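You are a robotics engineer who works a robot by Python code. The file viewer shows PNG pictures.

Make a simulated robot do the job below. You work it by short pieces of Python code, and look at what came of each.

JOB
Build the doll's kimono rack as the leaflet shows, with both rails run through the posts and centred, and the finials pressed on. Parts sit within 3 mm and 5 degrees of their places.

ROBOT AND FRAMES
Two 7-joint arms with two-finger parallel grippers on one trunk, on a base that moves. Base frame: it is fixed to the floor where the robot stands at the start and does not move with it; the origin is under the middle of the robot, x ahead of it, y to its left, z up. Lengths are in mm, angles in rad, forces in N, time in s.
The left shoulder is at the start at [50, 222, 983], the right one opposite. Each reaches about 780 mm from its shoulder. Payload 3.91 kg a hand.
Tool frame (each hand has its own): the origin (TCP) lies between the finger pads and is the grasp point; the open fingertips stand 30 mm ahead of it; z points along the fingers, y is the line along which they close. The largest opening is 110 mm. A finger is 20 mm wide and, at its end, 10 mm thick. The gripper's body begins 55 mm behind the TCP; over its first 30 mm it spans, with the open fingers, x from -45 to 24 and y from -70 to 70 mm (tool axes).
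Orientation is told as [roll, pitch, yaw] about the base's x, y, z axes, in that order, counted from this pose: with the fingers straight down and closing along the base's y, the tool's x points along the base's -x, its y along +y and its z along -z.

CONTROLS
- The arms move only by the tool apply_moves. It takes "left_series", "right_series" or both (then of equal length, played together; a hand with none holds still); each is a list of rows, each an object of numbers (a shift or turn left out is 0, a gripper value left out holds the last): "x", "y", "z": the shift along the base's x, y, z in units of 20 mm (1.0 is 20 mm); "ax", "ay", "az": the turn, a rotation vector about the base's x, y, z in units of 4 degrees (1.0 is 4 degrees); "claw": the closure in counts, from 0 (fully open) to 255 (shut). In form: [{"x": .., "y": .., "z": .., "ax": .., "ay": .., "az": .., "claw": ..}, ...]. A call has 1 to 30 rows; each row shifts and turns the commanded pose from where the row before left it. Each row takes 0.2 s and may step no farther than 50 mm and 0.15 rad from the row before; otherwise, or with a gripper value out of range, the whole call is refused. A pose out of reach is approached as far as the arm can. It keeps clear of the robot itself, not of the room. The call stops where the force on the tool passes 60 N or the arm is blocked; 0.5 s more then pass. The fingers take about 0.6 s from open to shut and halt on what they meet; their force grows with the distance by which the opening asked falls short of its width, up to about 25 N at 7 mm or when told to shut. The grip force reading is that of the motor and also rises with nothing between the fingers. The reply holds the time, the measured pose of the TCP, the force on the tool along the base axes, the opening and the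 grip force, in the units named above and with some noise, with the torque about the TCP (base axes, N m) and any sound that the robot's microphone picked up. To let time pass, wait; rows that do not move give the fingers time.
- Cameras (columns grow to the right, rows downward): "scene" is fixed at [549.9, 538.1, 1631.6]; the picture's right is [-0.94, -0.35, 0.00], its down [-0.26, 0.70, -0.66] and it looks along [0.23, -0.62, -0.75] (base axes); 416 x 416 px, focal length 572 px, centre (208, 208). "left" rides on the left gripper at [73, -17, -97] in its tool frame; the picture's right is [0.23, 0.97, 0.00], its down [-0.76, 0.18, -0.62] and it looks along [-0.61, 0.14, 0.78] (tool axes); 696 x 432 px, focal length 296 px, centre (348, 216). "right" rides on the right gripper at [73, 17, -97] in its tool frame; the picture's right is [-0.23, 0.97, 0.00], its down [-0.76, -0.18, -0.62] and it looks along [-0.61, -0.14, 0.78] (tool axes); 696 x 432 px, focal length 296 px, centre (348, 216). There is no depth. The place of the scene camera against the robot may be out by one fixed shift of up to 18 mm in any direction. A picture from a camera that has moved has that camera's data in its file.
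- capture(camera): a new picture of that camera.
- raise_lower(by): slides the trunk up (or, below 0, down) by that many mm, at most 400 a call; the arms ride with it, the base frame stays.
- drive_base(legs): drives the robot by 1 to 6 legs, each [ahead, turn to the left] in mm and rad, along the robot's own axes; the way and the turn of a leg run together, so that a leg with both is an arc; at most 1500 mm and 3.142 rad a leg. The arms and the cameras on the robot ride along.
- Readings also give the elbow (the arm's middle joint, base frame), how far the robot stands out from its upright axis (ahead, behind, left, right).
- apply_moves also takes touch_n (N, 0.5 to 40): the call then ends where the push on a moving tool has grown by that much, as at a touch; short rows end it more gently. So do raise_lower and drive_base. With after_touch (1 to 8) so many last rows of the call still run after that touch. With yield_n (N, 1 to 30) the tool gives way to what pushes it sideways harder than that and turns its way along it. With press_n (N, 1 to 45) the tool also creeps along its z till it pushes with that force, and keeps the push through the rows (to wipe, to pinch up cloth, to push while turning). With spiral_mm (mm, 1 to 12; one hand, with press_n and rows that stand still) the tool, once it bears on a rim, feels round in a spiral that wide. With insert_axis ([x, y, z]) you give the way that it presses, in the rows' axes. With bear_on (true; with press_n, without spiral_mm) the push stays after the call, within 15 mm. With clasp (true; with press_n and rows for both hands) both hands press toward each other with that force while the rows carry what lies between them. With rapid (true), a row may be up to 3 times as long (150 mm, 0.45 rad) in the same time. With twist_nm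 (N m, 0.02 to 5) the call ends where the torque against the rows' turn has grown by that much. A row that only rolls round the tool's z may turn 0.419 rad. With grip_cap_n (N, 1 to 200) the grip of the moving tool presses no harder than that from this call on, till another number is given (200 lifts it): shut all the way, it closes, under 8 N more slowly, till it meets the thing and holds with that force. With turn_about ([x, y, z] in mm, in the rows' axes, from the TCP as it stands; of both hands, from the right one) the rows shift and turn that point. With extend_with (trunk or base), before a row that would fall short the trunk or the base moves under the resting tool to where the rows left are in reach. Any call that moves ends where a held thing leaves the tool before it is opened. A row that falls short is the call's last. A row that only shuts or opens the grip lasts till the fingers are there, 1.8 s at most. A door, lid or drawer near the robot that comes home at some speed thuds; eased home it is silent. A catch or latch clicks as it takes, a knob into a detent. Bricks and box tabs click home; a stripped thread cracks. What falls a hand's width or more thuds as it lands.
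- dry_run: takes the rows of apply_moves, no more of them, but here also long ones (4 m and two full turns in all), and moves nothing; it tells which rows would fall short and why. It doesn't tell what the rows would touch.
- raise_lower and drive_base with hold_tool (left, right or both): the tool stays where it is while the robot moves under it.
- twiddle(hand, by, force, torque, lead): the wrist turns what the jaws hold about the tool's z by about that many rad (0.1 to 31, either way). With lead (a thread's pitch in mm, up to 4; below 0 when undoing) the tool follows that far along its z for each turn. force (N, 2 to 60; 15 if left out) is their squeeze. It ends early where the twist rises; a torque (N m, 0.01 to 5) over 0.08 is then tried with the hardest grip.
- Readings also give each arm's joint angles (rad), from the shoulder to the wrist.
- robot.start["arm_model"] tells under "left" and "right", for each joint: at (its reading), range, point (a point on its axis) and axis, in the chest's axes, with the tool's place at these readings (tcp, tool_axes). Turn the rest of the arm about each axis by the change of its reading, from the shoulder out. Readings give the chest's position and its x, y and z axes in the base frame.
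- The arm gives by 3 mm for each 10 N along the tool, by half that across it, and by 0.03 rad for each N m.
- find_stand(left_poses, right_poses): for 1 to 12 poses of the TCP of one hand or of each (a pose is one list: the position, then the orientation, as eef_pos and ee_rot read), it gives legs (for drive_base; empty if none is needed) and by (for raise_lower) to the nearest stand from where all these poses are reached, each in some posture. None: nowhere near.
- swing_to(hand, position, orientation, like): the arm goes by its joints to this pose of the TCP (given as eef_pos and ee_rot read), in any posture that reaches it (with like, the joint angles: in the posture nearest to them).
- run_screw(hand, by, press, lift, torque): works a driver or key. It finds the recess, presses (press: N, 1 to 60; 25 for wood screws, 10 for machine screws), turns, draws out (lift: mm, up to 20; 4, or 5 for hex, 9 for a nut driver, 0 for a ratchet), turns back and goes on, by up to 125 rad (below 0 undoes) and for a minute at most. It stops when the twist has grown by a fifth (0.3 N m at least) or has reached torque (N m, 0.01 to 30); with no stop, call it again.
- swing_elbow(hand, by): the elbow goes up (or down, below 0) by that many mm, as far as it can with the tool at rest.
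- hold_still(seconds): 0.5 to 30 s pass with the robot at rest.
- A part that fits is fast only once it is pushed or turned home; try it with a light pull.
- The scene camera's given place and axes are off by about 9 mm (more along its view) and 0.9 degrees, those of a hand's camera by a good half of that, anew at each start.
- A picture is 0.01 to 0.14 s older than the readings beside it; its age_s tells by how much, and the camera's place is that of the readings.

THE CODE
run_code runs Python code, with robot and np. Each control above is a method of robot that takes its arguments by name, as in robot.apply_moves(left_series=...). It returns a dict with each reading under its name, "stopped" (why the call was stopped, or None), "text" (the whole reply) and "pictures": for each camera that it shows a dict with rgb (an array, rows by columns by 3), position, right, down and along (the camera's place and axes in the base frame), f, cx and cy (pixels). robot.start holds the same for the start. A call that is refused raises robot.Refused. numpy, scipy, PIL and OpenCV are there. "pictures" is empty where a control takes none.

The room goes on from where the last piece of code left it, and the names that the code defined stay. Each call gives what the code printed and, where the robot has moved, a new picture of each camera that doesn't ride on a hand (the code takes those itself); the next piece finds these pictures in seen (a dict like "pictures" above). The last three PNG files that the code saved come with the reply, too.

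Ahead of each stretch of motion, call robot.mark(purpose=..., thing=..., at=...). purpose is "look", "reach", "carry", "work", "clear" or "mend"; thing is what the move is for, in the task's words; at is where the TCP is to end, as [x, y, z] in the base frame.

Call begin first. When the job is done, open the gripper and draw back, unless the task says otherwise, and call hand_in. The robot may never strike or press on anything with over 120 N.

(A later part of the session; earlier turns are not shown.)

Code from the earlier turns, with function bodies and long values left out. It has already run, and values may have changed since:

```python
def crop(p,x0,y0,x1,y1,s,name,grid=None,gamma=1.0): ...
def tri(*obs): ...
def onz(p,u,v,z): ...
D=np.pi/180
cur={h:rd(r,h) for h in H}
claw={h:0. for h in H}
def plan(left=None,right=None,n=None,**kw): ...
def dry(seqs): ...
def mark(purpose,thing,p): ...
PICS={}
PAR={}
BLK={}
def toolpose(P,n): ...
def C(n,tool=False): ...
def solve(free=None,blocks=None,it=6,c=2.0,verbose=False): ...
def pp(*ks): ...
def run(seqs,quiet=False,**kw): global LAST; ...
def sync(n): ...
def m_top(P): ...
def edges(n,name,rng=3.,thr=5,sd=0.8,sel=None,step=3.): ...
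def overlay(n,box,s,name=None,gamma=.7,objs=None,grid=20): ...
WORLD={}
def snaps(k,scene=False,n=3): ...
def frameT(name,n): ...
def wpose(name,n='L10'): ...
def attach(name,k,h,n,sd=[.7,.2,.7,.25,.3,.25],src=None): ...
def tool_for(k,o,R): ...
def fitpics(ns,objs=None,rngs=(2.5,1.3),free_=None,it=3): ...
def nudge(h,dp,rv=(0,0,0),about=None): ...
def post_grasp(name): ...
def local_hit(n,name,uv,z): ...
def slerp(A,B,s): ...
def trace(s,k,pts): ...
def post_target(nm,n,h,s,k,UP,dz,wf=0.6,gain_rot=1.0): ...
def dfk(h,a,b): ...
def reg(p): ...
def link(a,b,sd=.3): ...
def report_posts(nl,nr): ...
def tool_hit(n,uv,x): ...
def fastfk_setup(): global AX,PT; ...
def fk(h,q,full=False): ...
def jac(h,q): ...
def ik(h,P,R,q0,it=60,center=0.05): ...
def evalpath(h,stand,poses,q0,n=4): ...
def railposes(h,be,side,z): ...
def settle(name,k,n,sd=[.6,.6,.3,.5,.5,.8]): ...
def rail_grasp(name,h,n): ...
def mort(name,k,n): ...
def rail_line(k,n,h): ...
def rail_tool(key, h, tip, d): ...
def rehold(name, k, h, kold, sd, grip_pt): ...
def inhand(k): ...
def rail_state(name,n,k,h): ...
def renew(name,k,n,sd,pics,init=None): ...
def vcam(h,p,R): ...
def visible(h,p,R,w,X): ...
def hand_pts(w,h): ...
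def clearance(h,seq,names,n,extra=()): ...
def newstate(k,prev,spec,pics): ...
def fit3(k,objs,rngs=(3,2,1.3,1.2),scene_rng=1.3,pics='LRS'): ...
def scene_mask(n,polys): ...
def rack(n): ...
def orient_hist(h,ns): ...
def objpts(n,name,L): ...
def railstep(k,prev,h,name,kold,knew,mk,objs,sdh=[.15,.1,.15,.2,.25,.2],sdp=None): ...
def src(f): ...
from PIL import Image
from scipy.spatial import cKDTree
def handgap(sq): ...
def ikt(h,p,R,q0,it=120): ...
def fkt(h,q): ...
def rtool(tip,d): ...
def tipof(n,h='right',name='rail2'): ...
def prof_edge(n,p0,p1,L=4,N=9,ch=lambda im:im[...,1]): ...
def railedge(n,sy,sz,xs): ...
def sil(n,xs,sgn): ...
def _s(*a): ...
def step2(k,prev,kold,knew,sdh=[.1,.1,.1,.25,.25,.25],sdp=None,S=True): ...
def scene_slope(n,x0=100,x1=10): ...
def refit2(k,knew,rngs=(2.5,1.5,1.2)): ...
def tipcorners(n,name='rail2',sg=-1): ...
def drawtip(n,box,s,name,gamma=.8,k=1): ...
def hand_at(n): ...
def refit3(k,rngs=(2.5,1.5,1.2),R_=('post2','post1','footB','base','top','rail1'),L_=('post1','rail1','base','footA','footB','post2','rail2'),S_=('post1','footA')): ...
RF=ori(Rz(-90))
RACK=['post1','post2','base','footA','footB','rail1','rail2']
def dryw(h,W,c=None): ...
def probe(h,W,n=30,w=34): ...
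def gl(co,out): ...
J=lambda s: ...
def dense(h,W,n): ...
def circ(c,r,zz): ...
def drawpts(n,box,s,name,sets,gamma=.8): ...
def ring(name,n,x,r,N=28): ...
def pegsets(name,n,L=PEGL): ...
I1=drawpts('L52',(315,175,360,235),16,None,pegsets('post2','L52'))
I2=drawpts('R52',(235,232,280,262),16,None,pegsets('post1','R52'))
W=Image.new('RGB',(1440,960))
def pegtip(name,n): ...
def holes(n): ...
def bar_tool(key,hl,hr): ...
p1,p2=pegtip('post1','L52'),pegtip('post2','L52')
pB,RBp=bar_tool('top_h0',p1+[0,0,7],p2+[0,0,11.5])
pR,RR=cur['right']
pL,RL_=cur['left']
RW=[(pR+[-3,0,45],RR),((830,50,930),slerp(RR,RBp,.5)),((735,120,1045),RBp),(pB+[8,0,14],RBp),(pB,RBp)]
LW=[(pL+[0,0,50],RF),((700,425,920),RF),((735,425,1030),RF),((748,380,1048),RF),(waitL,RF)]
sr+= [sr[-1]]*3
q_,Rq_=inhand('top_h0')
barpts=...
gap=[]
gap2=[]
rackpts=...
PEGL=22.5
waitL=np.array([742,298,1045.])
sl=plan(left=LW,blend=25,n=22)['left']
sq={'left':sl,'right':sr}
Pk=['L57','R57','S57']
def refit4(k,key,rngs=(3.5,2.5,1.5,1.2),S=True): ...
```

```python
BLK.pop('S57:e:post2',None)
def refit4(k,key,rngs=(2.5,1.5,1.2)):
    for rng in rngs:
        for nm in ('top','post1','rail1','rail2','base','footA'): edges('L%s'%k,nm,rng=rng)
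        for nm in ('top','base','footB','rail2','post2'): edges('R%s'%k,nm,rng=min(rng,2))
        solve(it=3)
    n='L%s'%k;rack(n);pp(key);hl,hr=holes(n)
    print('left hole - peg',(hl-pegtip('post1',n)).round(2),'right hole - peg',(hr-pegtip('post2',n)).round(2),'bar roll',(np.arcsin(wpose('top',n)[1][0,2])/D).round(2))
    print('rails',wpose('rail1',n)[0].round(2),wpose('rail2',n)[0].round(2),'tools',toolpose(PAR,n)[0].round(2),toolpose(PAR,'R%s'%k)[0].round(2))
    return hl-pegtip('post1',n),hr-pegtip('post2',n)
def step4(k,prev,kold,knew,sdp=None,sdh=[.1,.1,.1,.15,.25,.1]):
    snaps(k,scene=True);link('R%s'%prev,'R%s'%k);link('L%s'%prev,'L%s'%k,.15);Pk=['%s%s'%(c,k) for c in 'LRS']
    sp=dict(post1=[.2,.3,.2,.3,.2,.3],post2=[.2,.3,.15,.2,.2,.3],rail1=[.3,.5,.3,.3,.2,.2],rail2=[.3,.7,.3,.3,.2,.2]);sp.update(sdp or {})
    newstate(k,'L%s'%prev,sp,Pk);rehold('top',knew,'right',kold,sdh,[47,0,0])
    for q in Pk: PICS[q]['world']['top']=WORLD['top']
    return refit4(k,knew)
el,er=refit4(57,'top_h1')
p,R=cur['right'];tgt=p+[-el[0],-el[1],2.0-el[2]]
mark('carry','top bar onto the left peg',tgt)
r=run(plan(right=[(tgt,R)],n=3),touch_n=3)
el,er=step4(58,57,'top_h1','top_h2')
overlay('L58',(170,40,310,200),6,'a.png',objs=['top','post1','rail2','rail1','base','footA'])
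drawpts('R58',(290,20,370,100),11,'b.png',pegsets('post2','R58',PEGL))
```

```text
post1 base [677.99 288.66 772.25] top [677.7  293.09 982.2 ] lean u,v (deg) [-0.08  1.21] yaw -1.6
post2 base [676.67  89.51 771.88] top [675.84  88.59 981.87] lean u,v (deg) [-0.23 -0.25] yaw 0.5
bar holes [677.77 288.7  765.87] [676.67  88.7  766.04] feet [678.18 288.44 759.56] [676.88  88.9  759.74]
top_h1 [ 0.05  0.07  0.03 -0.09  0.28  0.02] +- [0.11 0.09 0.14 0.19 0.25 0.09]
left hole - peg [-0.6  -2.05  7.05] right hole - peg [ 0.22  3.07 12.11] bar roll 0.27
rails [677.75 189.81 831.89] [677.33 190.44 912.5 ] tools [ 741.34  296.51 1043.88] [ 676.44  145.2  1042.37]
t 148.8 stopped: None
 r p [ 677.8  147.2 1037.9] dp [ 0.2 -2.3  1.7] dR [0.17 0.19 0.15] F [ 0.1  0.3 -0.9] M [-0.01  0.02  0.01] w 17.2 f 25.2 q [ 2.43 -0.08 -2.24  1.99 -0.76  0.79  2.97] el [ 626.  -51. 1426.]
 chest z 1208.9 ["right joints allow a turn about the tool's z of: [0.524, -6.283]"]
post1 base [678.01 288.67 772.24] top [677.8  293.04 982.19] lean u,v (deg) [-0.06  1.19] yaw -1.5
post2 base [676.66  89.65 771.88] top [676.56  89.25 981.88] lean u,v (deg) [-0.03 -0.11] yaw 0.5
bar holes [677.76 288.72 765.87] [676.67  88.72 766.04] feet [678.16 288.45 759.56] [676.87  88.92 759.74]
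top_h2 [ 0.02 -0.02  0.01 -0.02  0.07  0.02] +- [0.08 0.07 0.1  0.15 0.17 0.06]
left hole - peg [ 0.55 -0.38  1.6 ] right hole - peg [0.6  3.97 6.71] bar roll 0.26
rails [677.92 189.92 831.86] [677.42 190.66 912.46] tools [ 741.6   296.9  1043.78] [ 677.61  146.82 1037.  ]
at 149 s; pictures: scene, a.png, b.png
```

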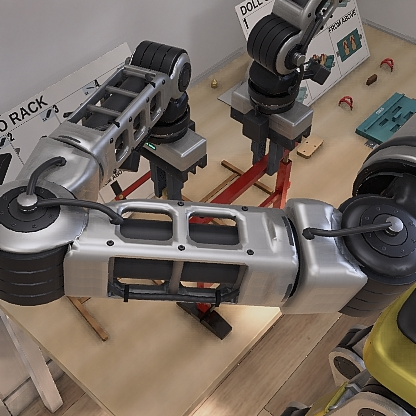

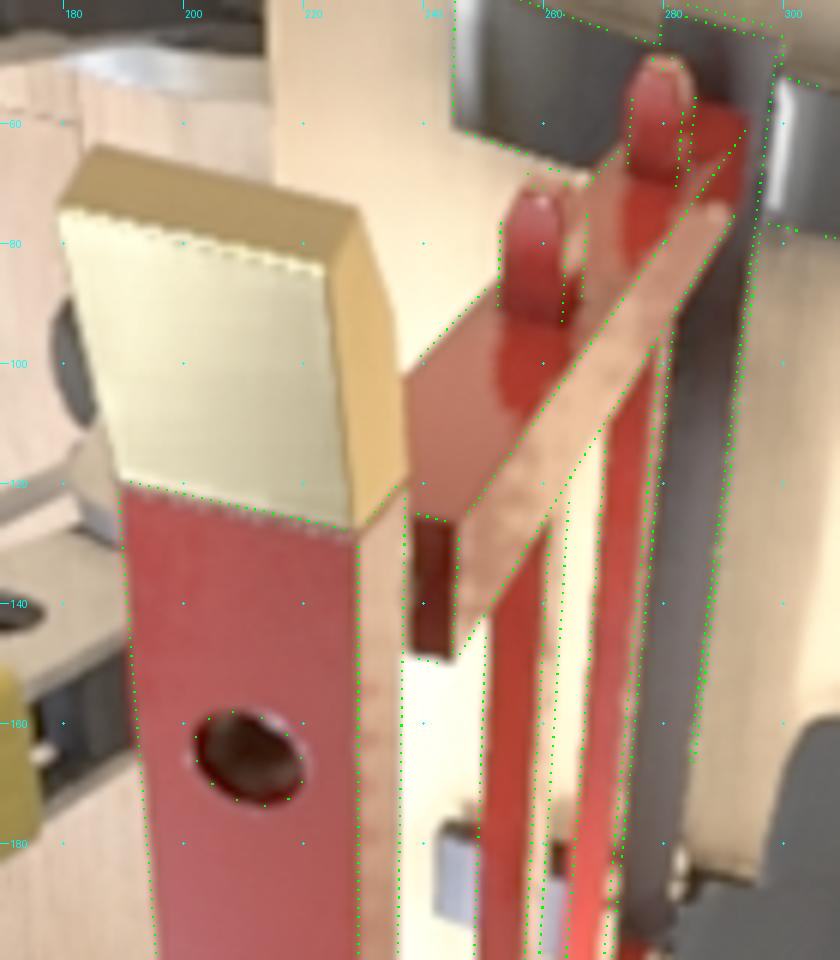

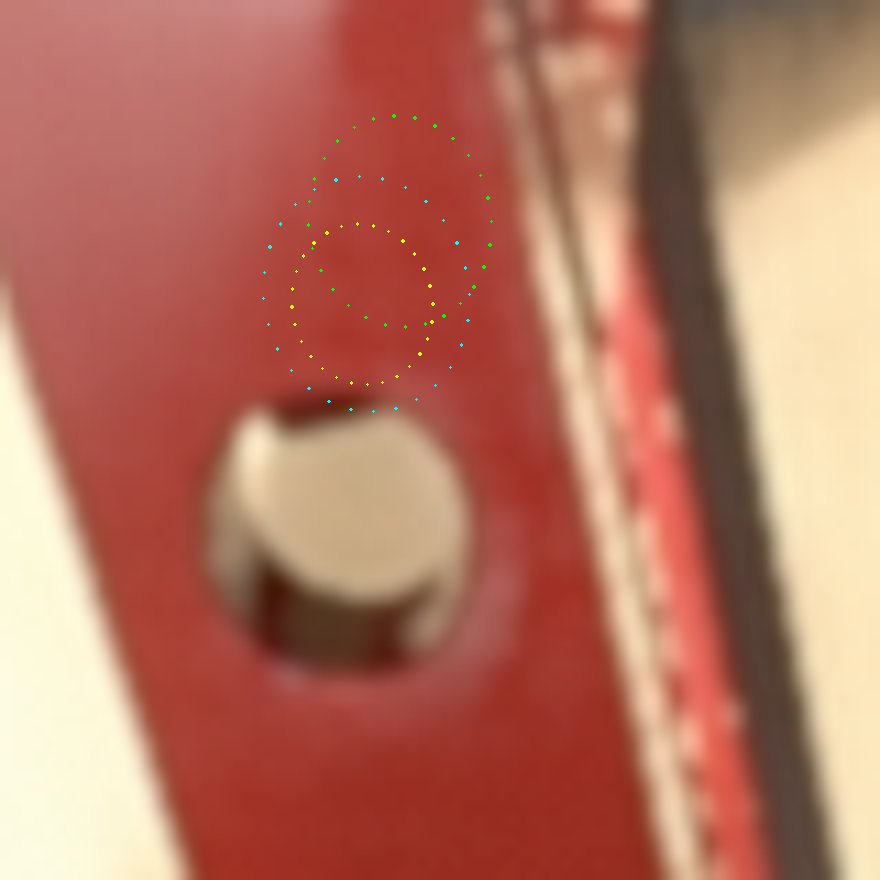

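```python
p,R=cur['right'];c=claw['right'];p1=p+[-.5,.35,-1.2];p2=p1+[0,0,-4.0];p3=p2+[0,-4.9,0]
mark('carry','top bar onto the left peg, then over the right peg',p3)
r=run({'right':[(p1,R,c),((p1+p2)/2,R,c),(p2,R,c),(p2+[0,-2,0],R,c),(p2+[0,-4,0],R,c),(p3,R,c)]},touch_n=2.5)
snaps(59,scene=True);link('R58','R59');link('L58','L59',.15);Pk=['L59','R59','S59']
newstate(59,'L58',dict(post1=[.2,.4,.2,1.5,.4,.4],post2=[.2,.3,.15,.7,.3,.3],rail1=[.3,1,.3,.3,.2,.2],rail2=[.3,2,.3,.3,.2,.2]),Pk)
PAR['post1_59'][3]=1.1;PAR['rail2_59'][1]-=1.3
rehold('top','top_h3','right','top_h2',[.1,.1,.1,.15,.4,.1],[47,0,0])
for q in Pk: PICS[q]['world']['top']=WORLD['top']
el,er=refit4(59,'top_h3',rngs=(3,2,1.5,1.2))
overlay('L59',(170,40,310,200),6,'a.png',objs=['top','post1','rail2','rail1','base','footA'])
drawpts('R59',(290,20,370,100),11,'b.png',pegsets('post2','R59',PEGL))
```

```text
t 150.3 stopped: None
 r p [ 676.6  142.2 1032.2] dp [-0.5 -2.7  1.2] dR [0.17 0.19 0.15] F [ 0.2  0.7 -0.7] M [-0.04  0.01  0.03] w 17.2 f 25.1 q [ 2.42 -0.08 -2.26  2.01 -0.77  0.76  2.97] el [ 629.  -52. 1422.]
 chest z 1209.0 ["right joints allow a turn about the tool's z of: [0.524, -6.283]"]
post1 base [678.   288.69 772.24] top [677.74 289.4  982.23] lean u,v (deg) [-0.07  0.19] yaw -1.4
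post2 base [676.62  89.63 771.88] top [676.36  88.32 981.88] lean u,v (deg) [-0.07 -0.36] yaw 0.5
bar holes [677.77 288.75 765.87] [676.67  88.76 766.04] feet [678.15 288.47 759.57] [676.86  88.94 759.74]
top_h3 [ 0.04  0.06  0.01 -0.05  0.07 -0.04] +- [0.08 0.07 0.1  0.15 0.2  0.06]
left hole - peg [-0.45 -0.9  -4.32] right hole - peg [0.   0.45 1.02] bar roll 0.34
rails [678.05 189.6  831.86] [677.43 188.85 912.45] tools [ 741.32  296.89 1043.84] [ 676.8   142.32 1031.29]
at 150 s; pictures: scene, a.png, b.png
```

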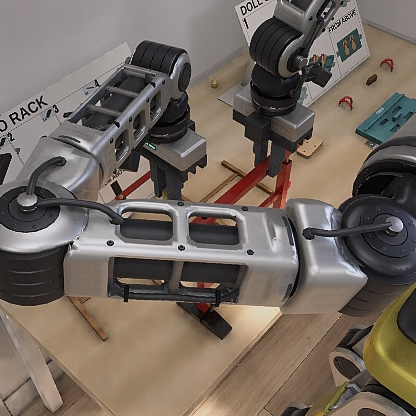

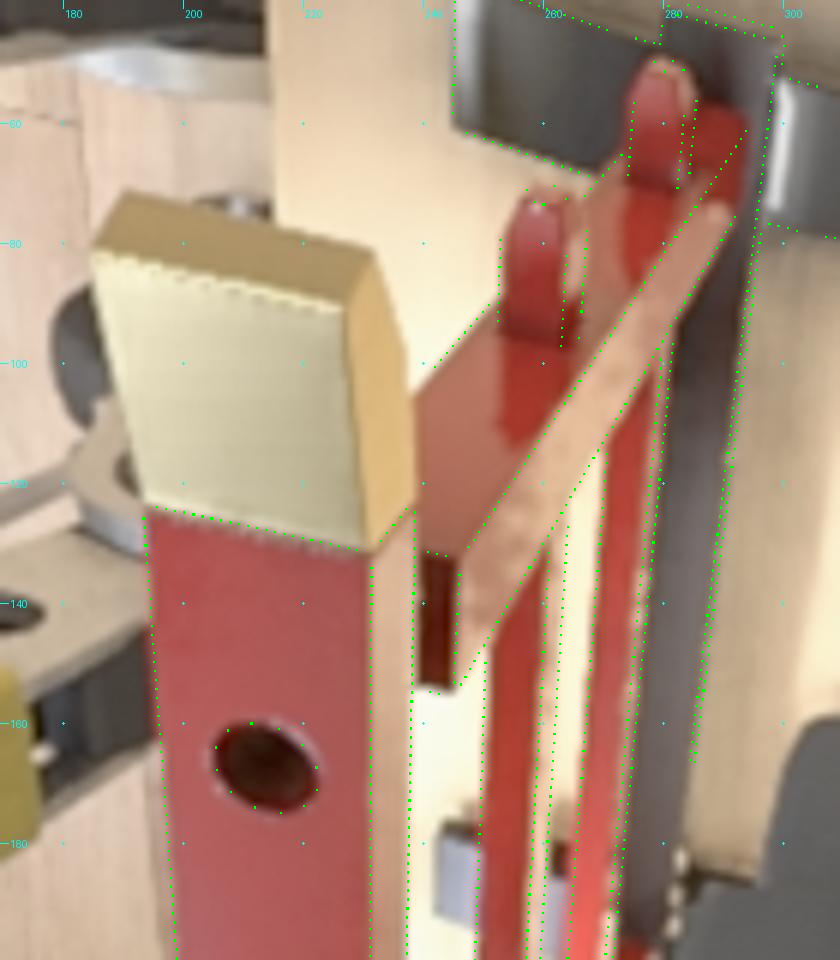

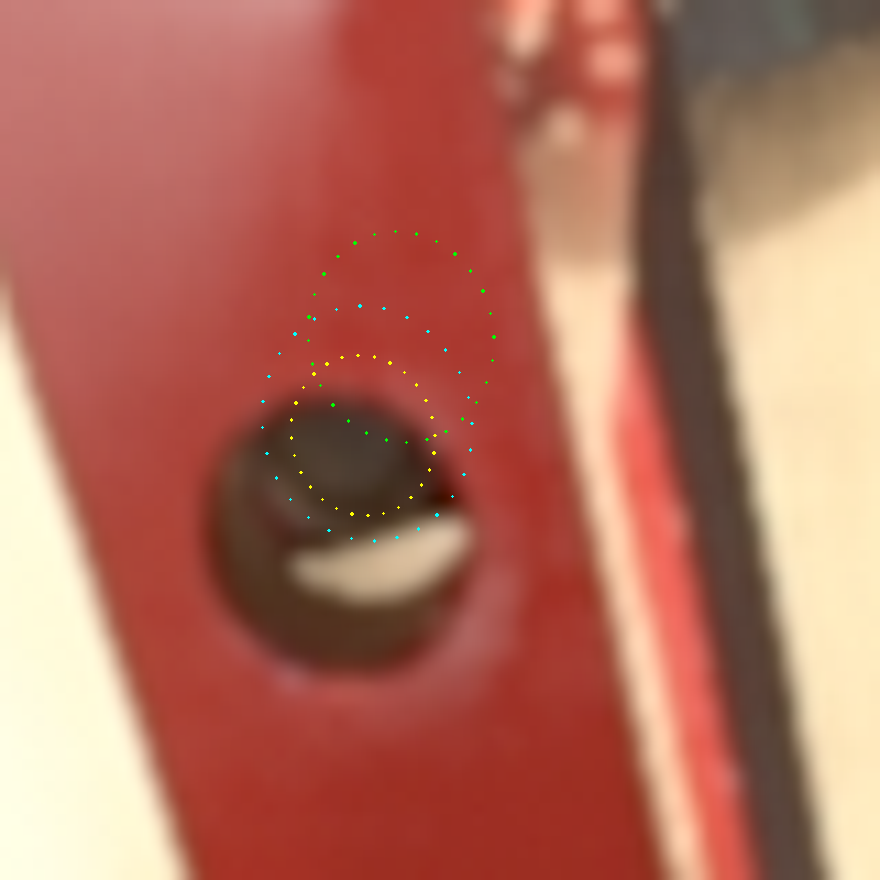

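```python
hl,hr=holes('L59');print(hl,hr)
ang_=np.arctan2((hr[2]-hl[2])+0.3,200)/D
p0,R0_=cur['right'];c=claw['right']
pa_,Ra_=nudge('right',[0,-.6,0],rv=(0,-.15,0),about=hl)
cur_save=cur['right'];cur['right']=(pa_,Ra_);pb_,Rb_=nudge('right',[0,0,-1],rv=(ang_,0,0),about=hl);cur['right']=cur_save
print(ang_,pb_-p0)
tgt=pb_+[0,0,-20]
mark('carry','top bar down onto the posts',tgt)
s=[(pa_,Ra_,c)]+[(pa_+(pb_-pa_)*x,slerp(Ra_,Rb_,x),c) for x in(.3,.65,1)]+[(pb_+[0,0,-x],Rb_,c) for x in(4,8.5,13,16,18,20)]
r=run({'right':s},touch_n=3)
el,er=None,None
snaps(60,scene=True);link('R59','R60');link('L59','L60',.15);Pk=['L60','R60','S60']
newstate(60,'L59',dict(post1=[.2,.4,.2,.7,.4,.4],post2=[.2,.3,.15,.7,.3,.3],rail1=[.3,1,.3,.3,.2,.2],rail2=[.3,1,.3,.3,.2,.2]),Pk)
rehold('top','top_h4','right','top_h3',[.1,.1,.2,.15,.5,.1],[47,0,0])
for q in Pk: PICS[q]['world']['top']=WORLD['top']
el,er=refit4(60,'top_h4',rngs=(3,2,1.5,1.2))
overlay('L60',(170,40,310,200),6,'a.png',objs=['top','post1','rail2','rail1','base','footA'])
drawpts('R60',(290,20,370,100),11,'b.png',pegsets('post2','R60',PEGL))
```

```text
[677.265 288.573 999.735] [ 676.332   88.638 1004.72 ]
1.513667758550317 [-0.082 -1.376 -4.822]
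t 153.0 stopped: stopped in row 10 (right hand): the force on the tool changed by as much as was asked; the commanded pose now lies on the row's line, as far along as the tool got
 r p [ 677.4  141.6 1010. ] dp [ 0.4 -1.9  3.8] dR [ 0.03 -0.19  0.1 ] F [-0.2  1.   0.3] M [-0.05 -0.02  0.01] w 17.2 f 25.1 q [ 2.43 -0.13 -2.33  2.03 -0.75  0.64  2.95] el [ 627.  -39. 1421.]
 chest z 1208.5 ["right joints allow a turn about the tool's z of: [0.524, -6.283]", "stopped in row 10 (right hand): the force on the tool changed by as much as was asked; the commanded pose now lies on the row's line, as far along as the tool got"]
post1 base [678.   288.79 772.24] top [678.41 290.03 982.23] lean u,v (deg) [0.11 0.34] yaw -1.3
post2 base [676.58  89.6  771.88] top [676.18  88.37 981.87] lean u,v (deg) [-0.11 -0.33] yaw 0.4
bar holes [677.78 288.78 765.87] [676.68  88.79 766.04] feet [678.14 288.47 759.57] [676.86  88.95 759.74]
top_h4 [ 0.04  0.01  0.11 -0.04  0.11 -0.  ] +- [0.09 0.07 0.19 0.15 0.24 0.07]
left hole - peg [ -0.67  -2.35 -22.49] right hole - peg [  0.44  -0.43 -21.3 ] bar roll -0.05
rails [678.13 189.65 831.85] [677.55 189.38 912.41] tools [ 741.24  296.92 1043.45] [ 676.92  140.93 1010.2 ]
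at 153 s; pictures: scene, a.png, b.png
```

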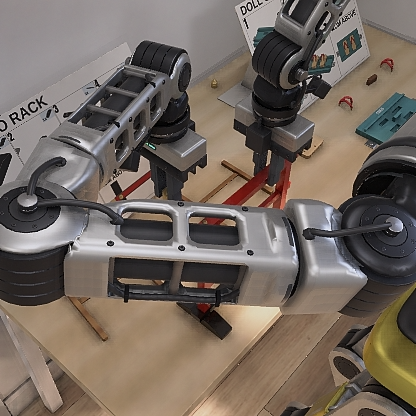

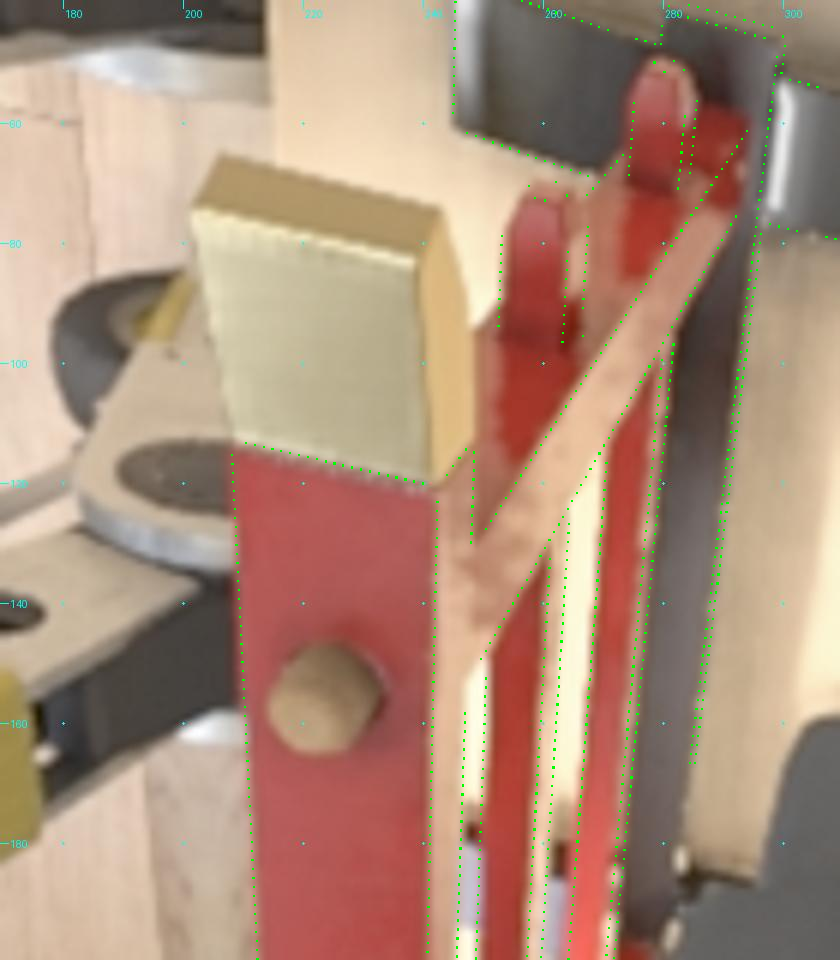

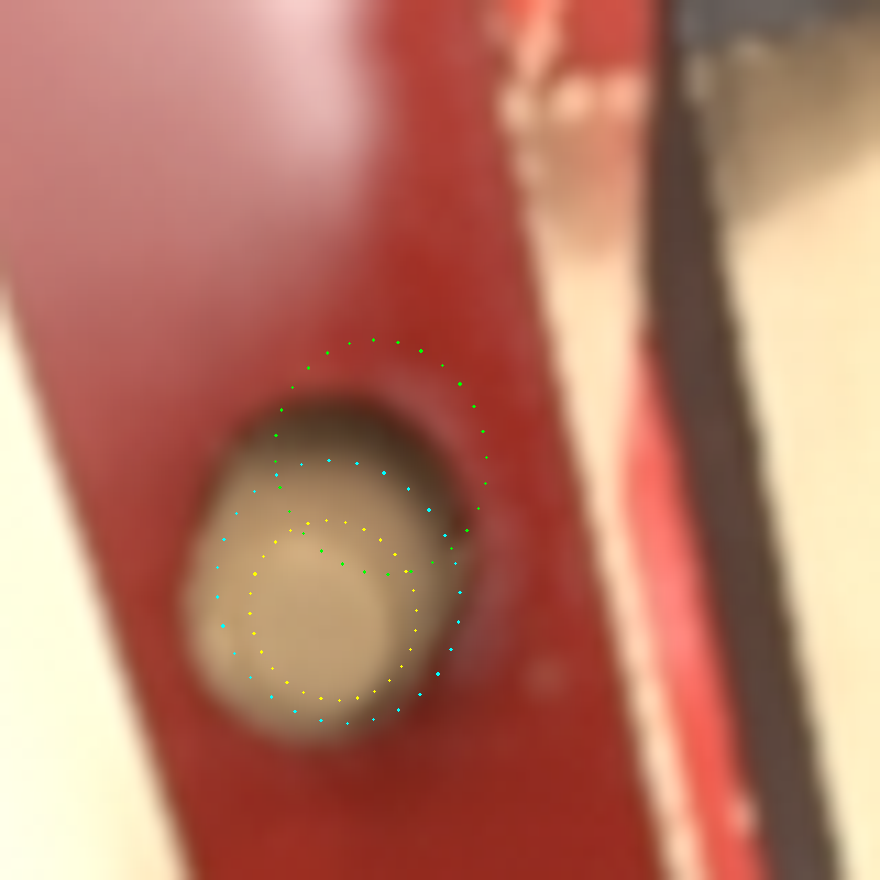

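```python
crop(PICS['S60'],195,65,235,105,20,'a.png',grid=10)
crop(PICS['L32'],270,50,410,190,7,'b.png',grid=20,gamma=.8)
Image.fromarray(PICS['S54']['rgb'][0:180,140:416]).resize((276*5,900),Image.LANCZOS).save('c.png')
print([n for n in PICS])
```

```text
['S0', 'L0', 'R0', 'L1', 'R1', 'L2', 'R2', 'L3', 'R3', 'L4', 'R4', 'L5', 'R5', 'S1', 'L6', 'R6', 'R7', 'L8', 'R8', 'R9', 'L10', 'R10', 'L11', 'L12', 'R12', 'S12', 'L13', 'R13', 'L14', 'R14', 'S14', 'L15', 'R15', 'L16', 'R16', 'S16', 'L17', 'R17', 'L18', 'R18', 'L19', 'R19', 'L20', 'R20', 'L21', 'R21', 'S21', 'L22', 'R22', 'S22', 'L23', 'R23', 'S23', 'L24', 'R24', 'L25', 'R25', 'S25', 'L26', 'R26', 'S26', 'L27', 'R27', 'S27', 'L28', 'R28', 'S28', 'L29', 'R29', 'S29', 'L30', 'R30', 'S30', 'L31', 'R31', 'S31', 'L32', 'R32', 'S32', 'L33', 'R33', 'S33', 'L34', 'R34', 'S34', 'L35', 'R35', 'S35', 'L36', 'R36', 'S36', 'L37', 'R37', 'S37', 'L38', 'R38', 'L39', 'R39', 'L40', 'R40', 'S40', 'L41', 'R41', 'S41', 'L42', 'R42', 'S42', 'L43', 'R43', 'S43', 'L44', 'R44', 'S44', 'L45', 'R45', 'S45', 'L46', 'R46', 'S46', 'L47', 'R47', 'S47', 'L48', 'R48', 'S48', 'L49', 'R49', 'S49', 'L50', 'R50', 'S50', 'L51', 'R51', 'S51', 'L52', 'R52', 'S52', 'L53', 'R53', 'L54', 'R54', 'S54', 'L55', 'R55', 'L56', 'R56', 'L57', 'R57', 'S57', 'L58', 'R58', 'S58', 'L59', 'R59', 'S59', 'L60', 'R60', 'S60']
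at 153 s; pictures: a.png, b.png, c.png
```

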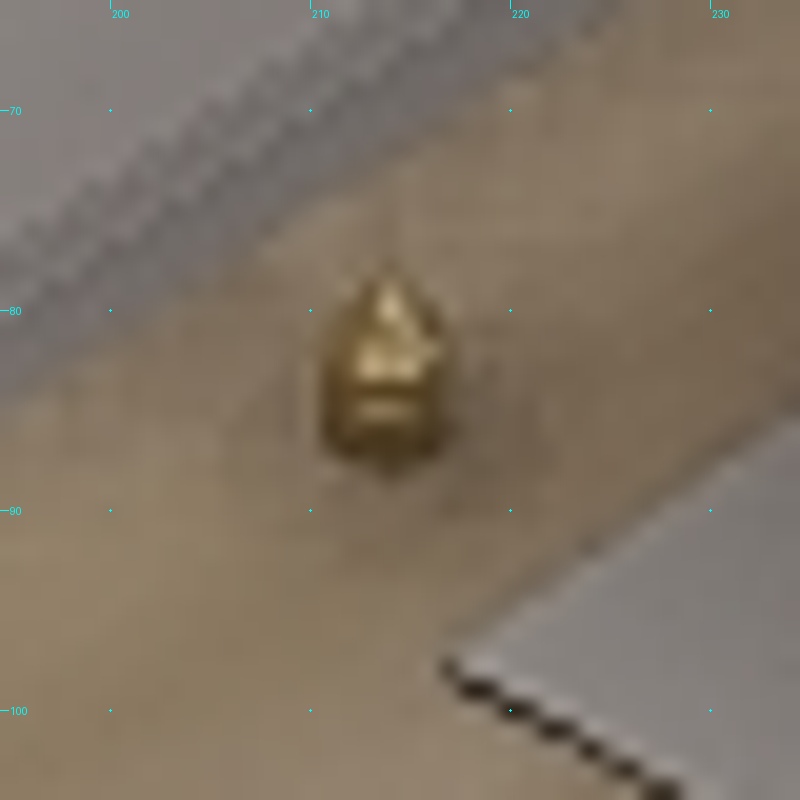

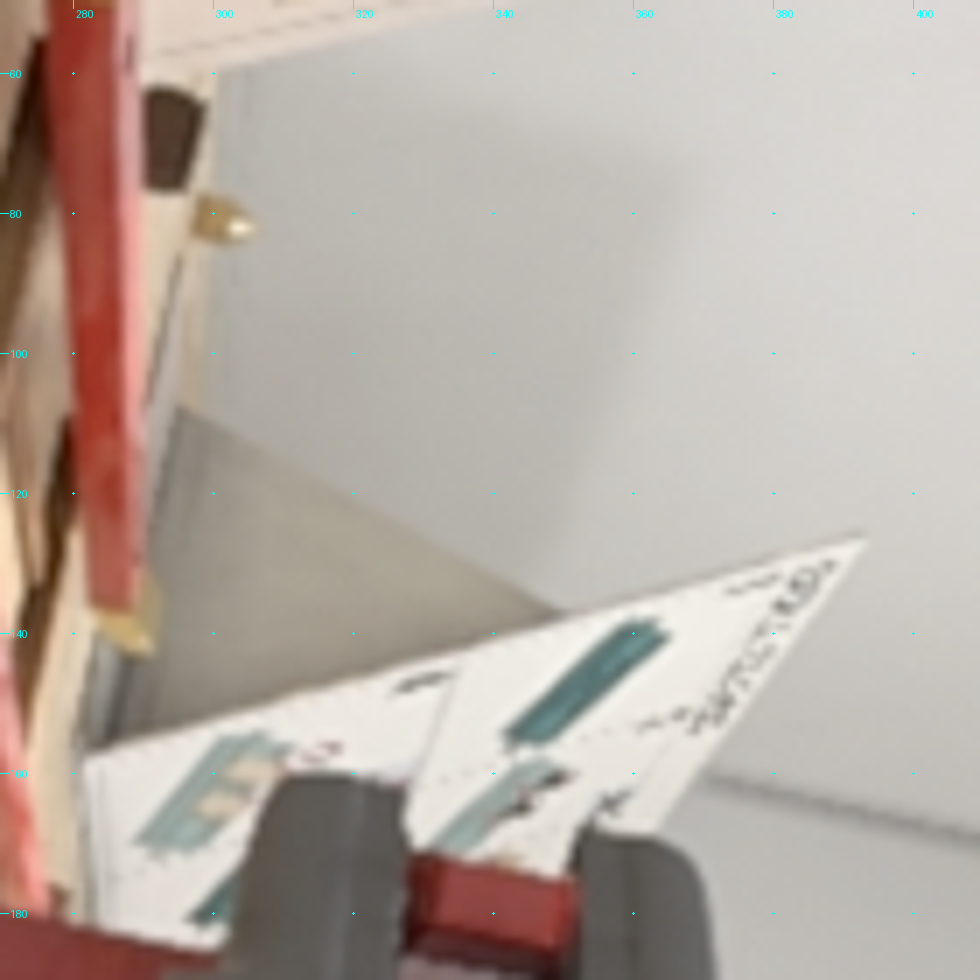

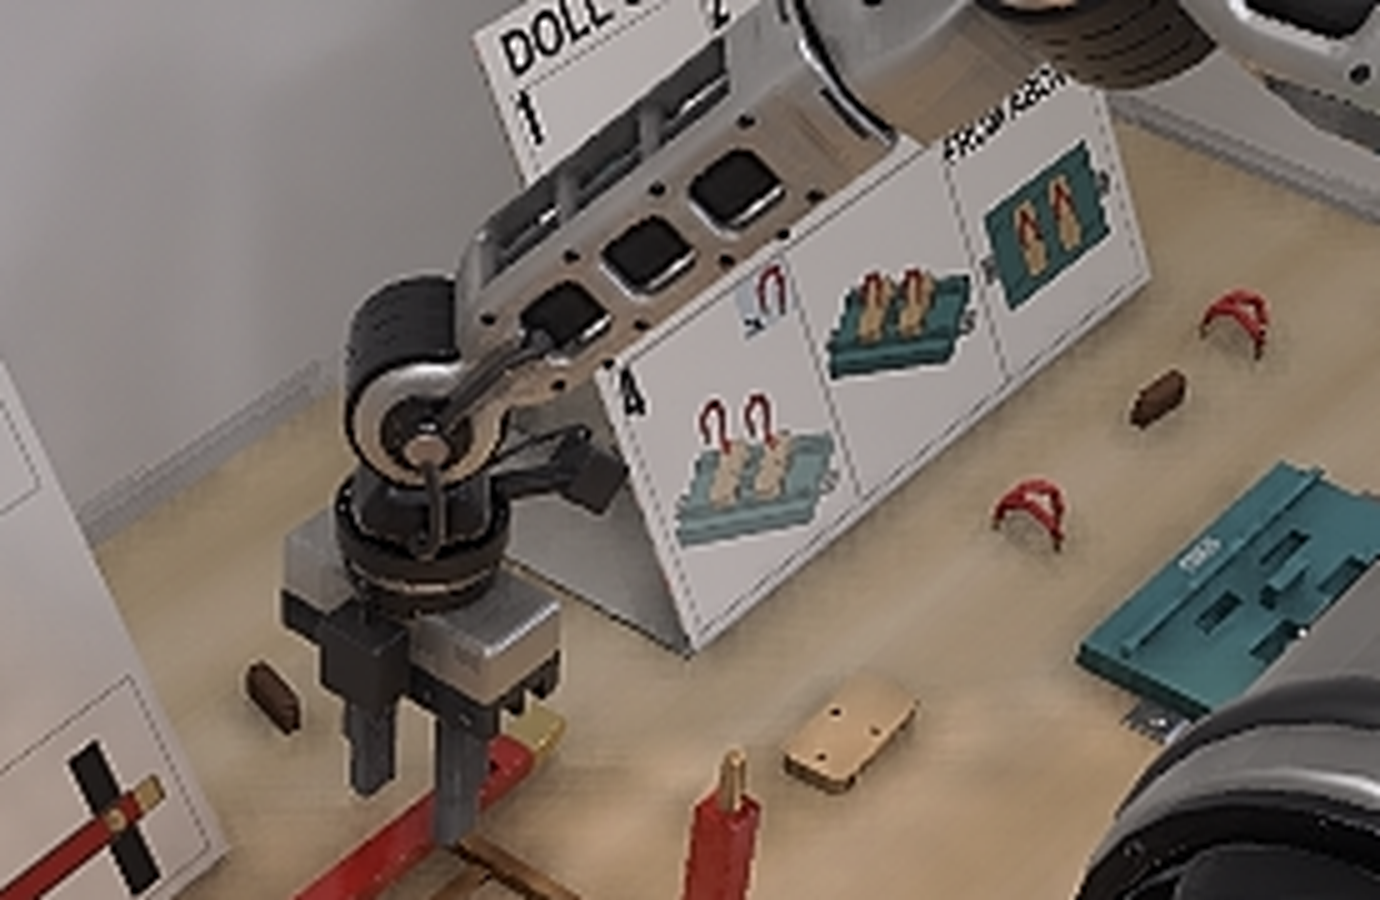

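```python
S=C('S60');L=C('L32')
print('finial2 tip',tri((S,214,77.8),(L,306.8,82.1)),'base by plane',onz(S,213.7,85.8,739.5),'tip by plane',onz(S,214,77.8,764.6))
print('leaflet2 top-left',tri((C('S54'),140+474/5-.5,33/5-.5),(L,393.3,126)))
print('leaflet2 bottom-left',tri((C('S54'),140+692/5-.5,655/5-.5),(L,281.5,158.5)),onz(C('S54'),140+692/5-.5,655/5-.5,739.5))
print('leaflet2 bottom-right',onz(C('S54'),140+1151/5-.5,277/5-.5,739.5))
print('plate corner',onz(S,216.5,97.5,741),'plate back edge',onz(S,234,84.7,741))
print('table back edge',onz(S,195,84.3,739.5),onz(S,225,65,739.5),onz(C('S54'),140+95/5,545/5,739.5))
print('leaflet1 bottom-right',onz(C('S54'),140+228/5-.5,850/5-.5,739.5))
print('tooth',onz(C('S54'),140+272/5,700/5,748))
Image.fromarray(PICS['S60']['rgb']).resize((1248,1248),Image.LANCZOS).save('a.png')
Image.fromarray(PICS['S0']['rgb']).resize((1248,1248),Image.LANCZOS).save('b.png')
Image.fromarray(PICS['L22']['rgb']).resize((1392,864),Image.LANCZOS).save('c.png')
```

```text
finial2 tip (array([1111.2, -236.4,  765.3]), [0.6, 0.6]) base by plane [1111.9 -237.5  739.5] tip by plane [1111.3 -237.3  764.6]
leaflet2 top-left (array([1029.4, -203.1, 1005.8]), [0.1, 0.1])
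leaflet2 bottom-left (array([ 877.7, -199.9,  747. ]), [0.7, 0.7]) [ 883.1 -207.5  739.5]
leaflet2 bottom-right [ 885.6 -632.5  739.5]
plate corner [1073.3 -203.9  741. ] plate back edge [1074.8 -274.7  741. ]
table back edge [1152.  -209.8  739.5] [1150.1 -327.6  739.5] [1149.8  -75.5  739.5]
leaflet1 bottom-right [957.1  37.  739.5]
tooth [1001.3  -42.3  748. ]
at 153 s; pictures: a.png, b.png, c.png
```

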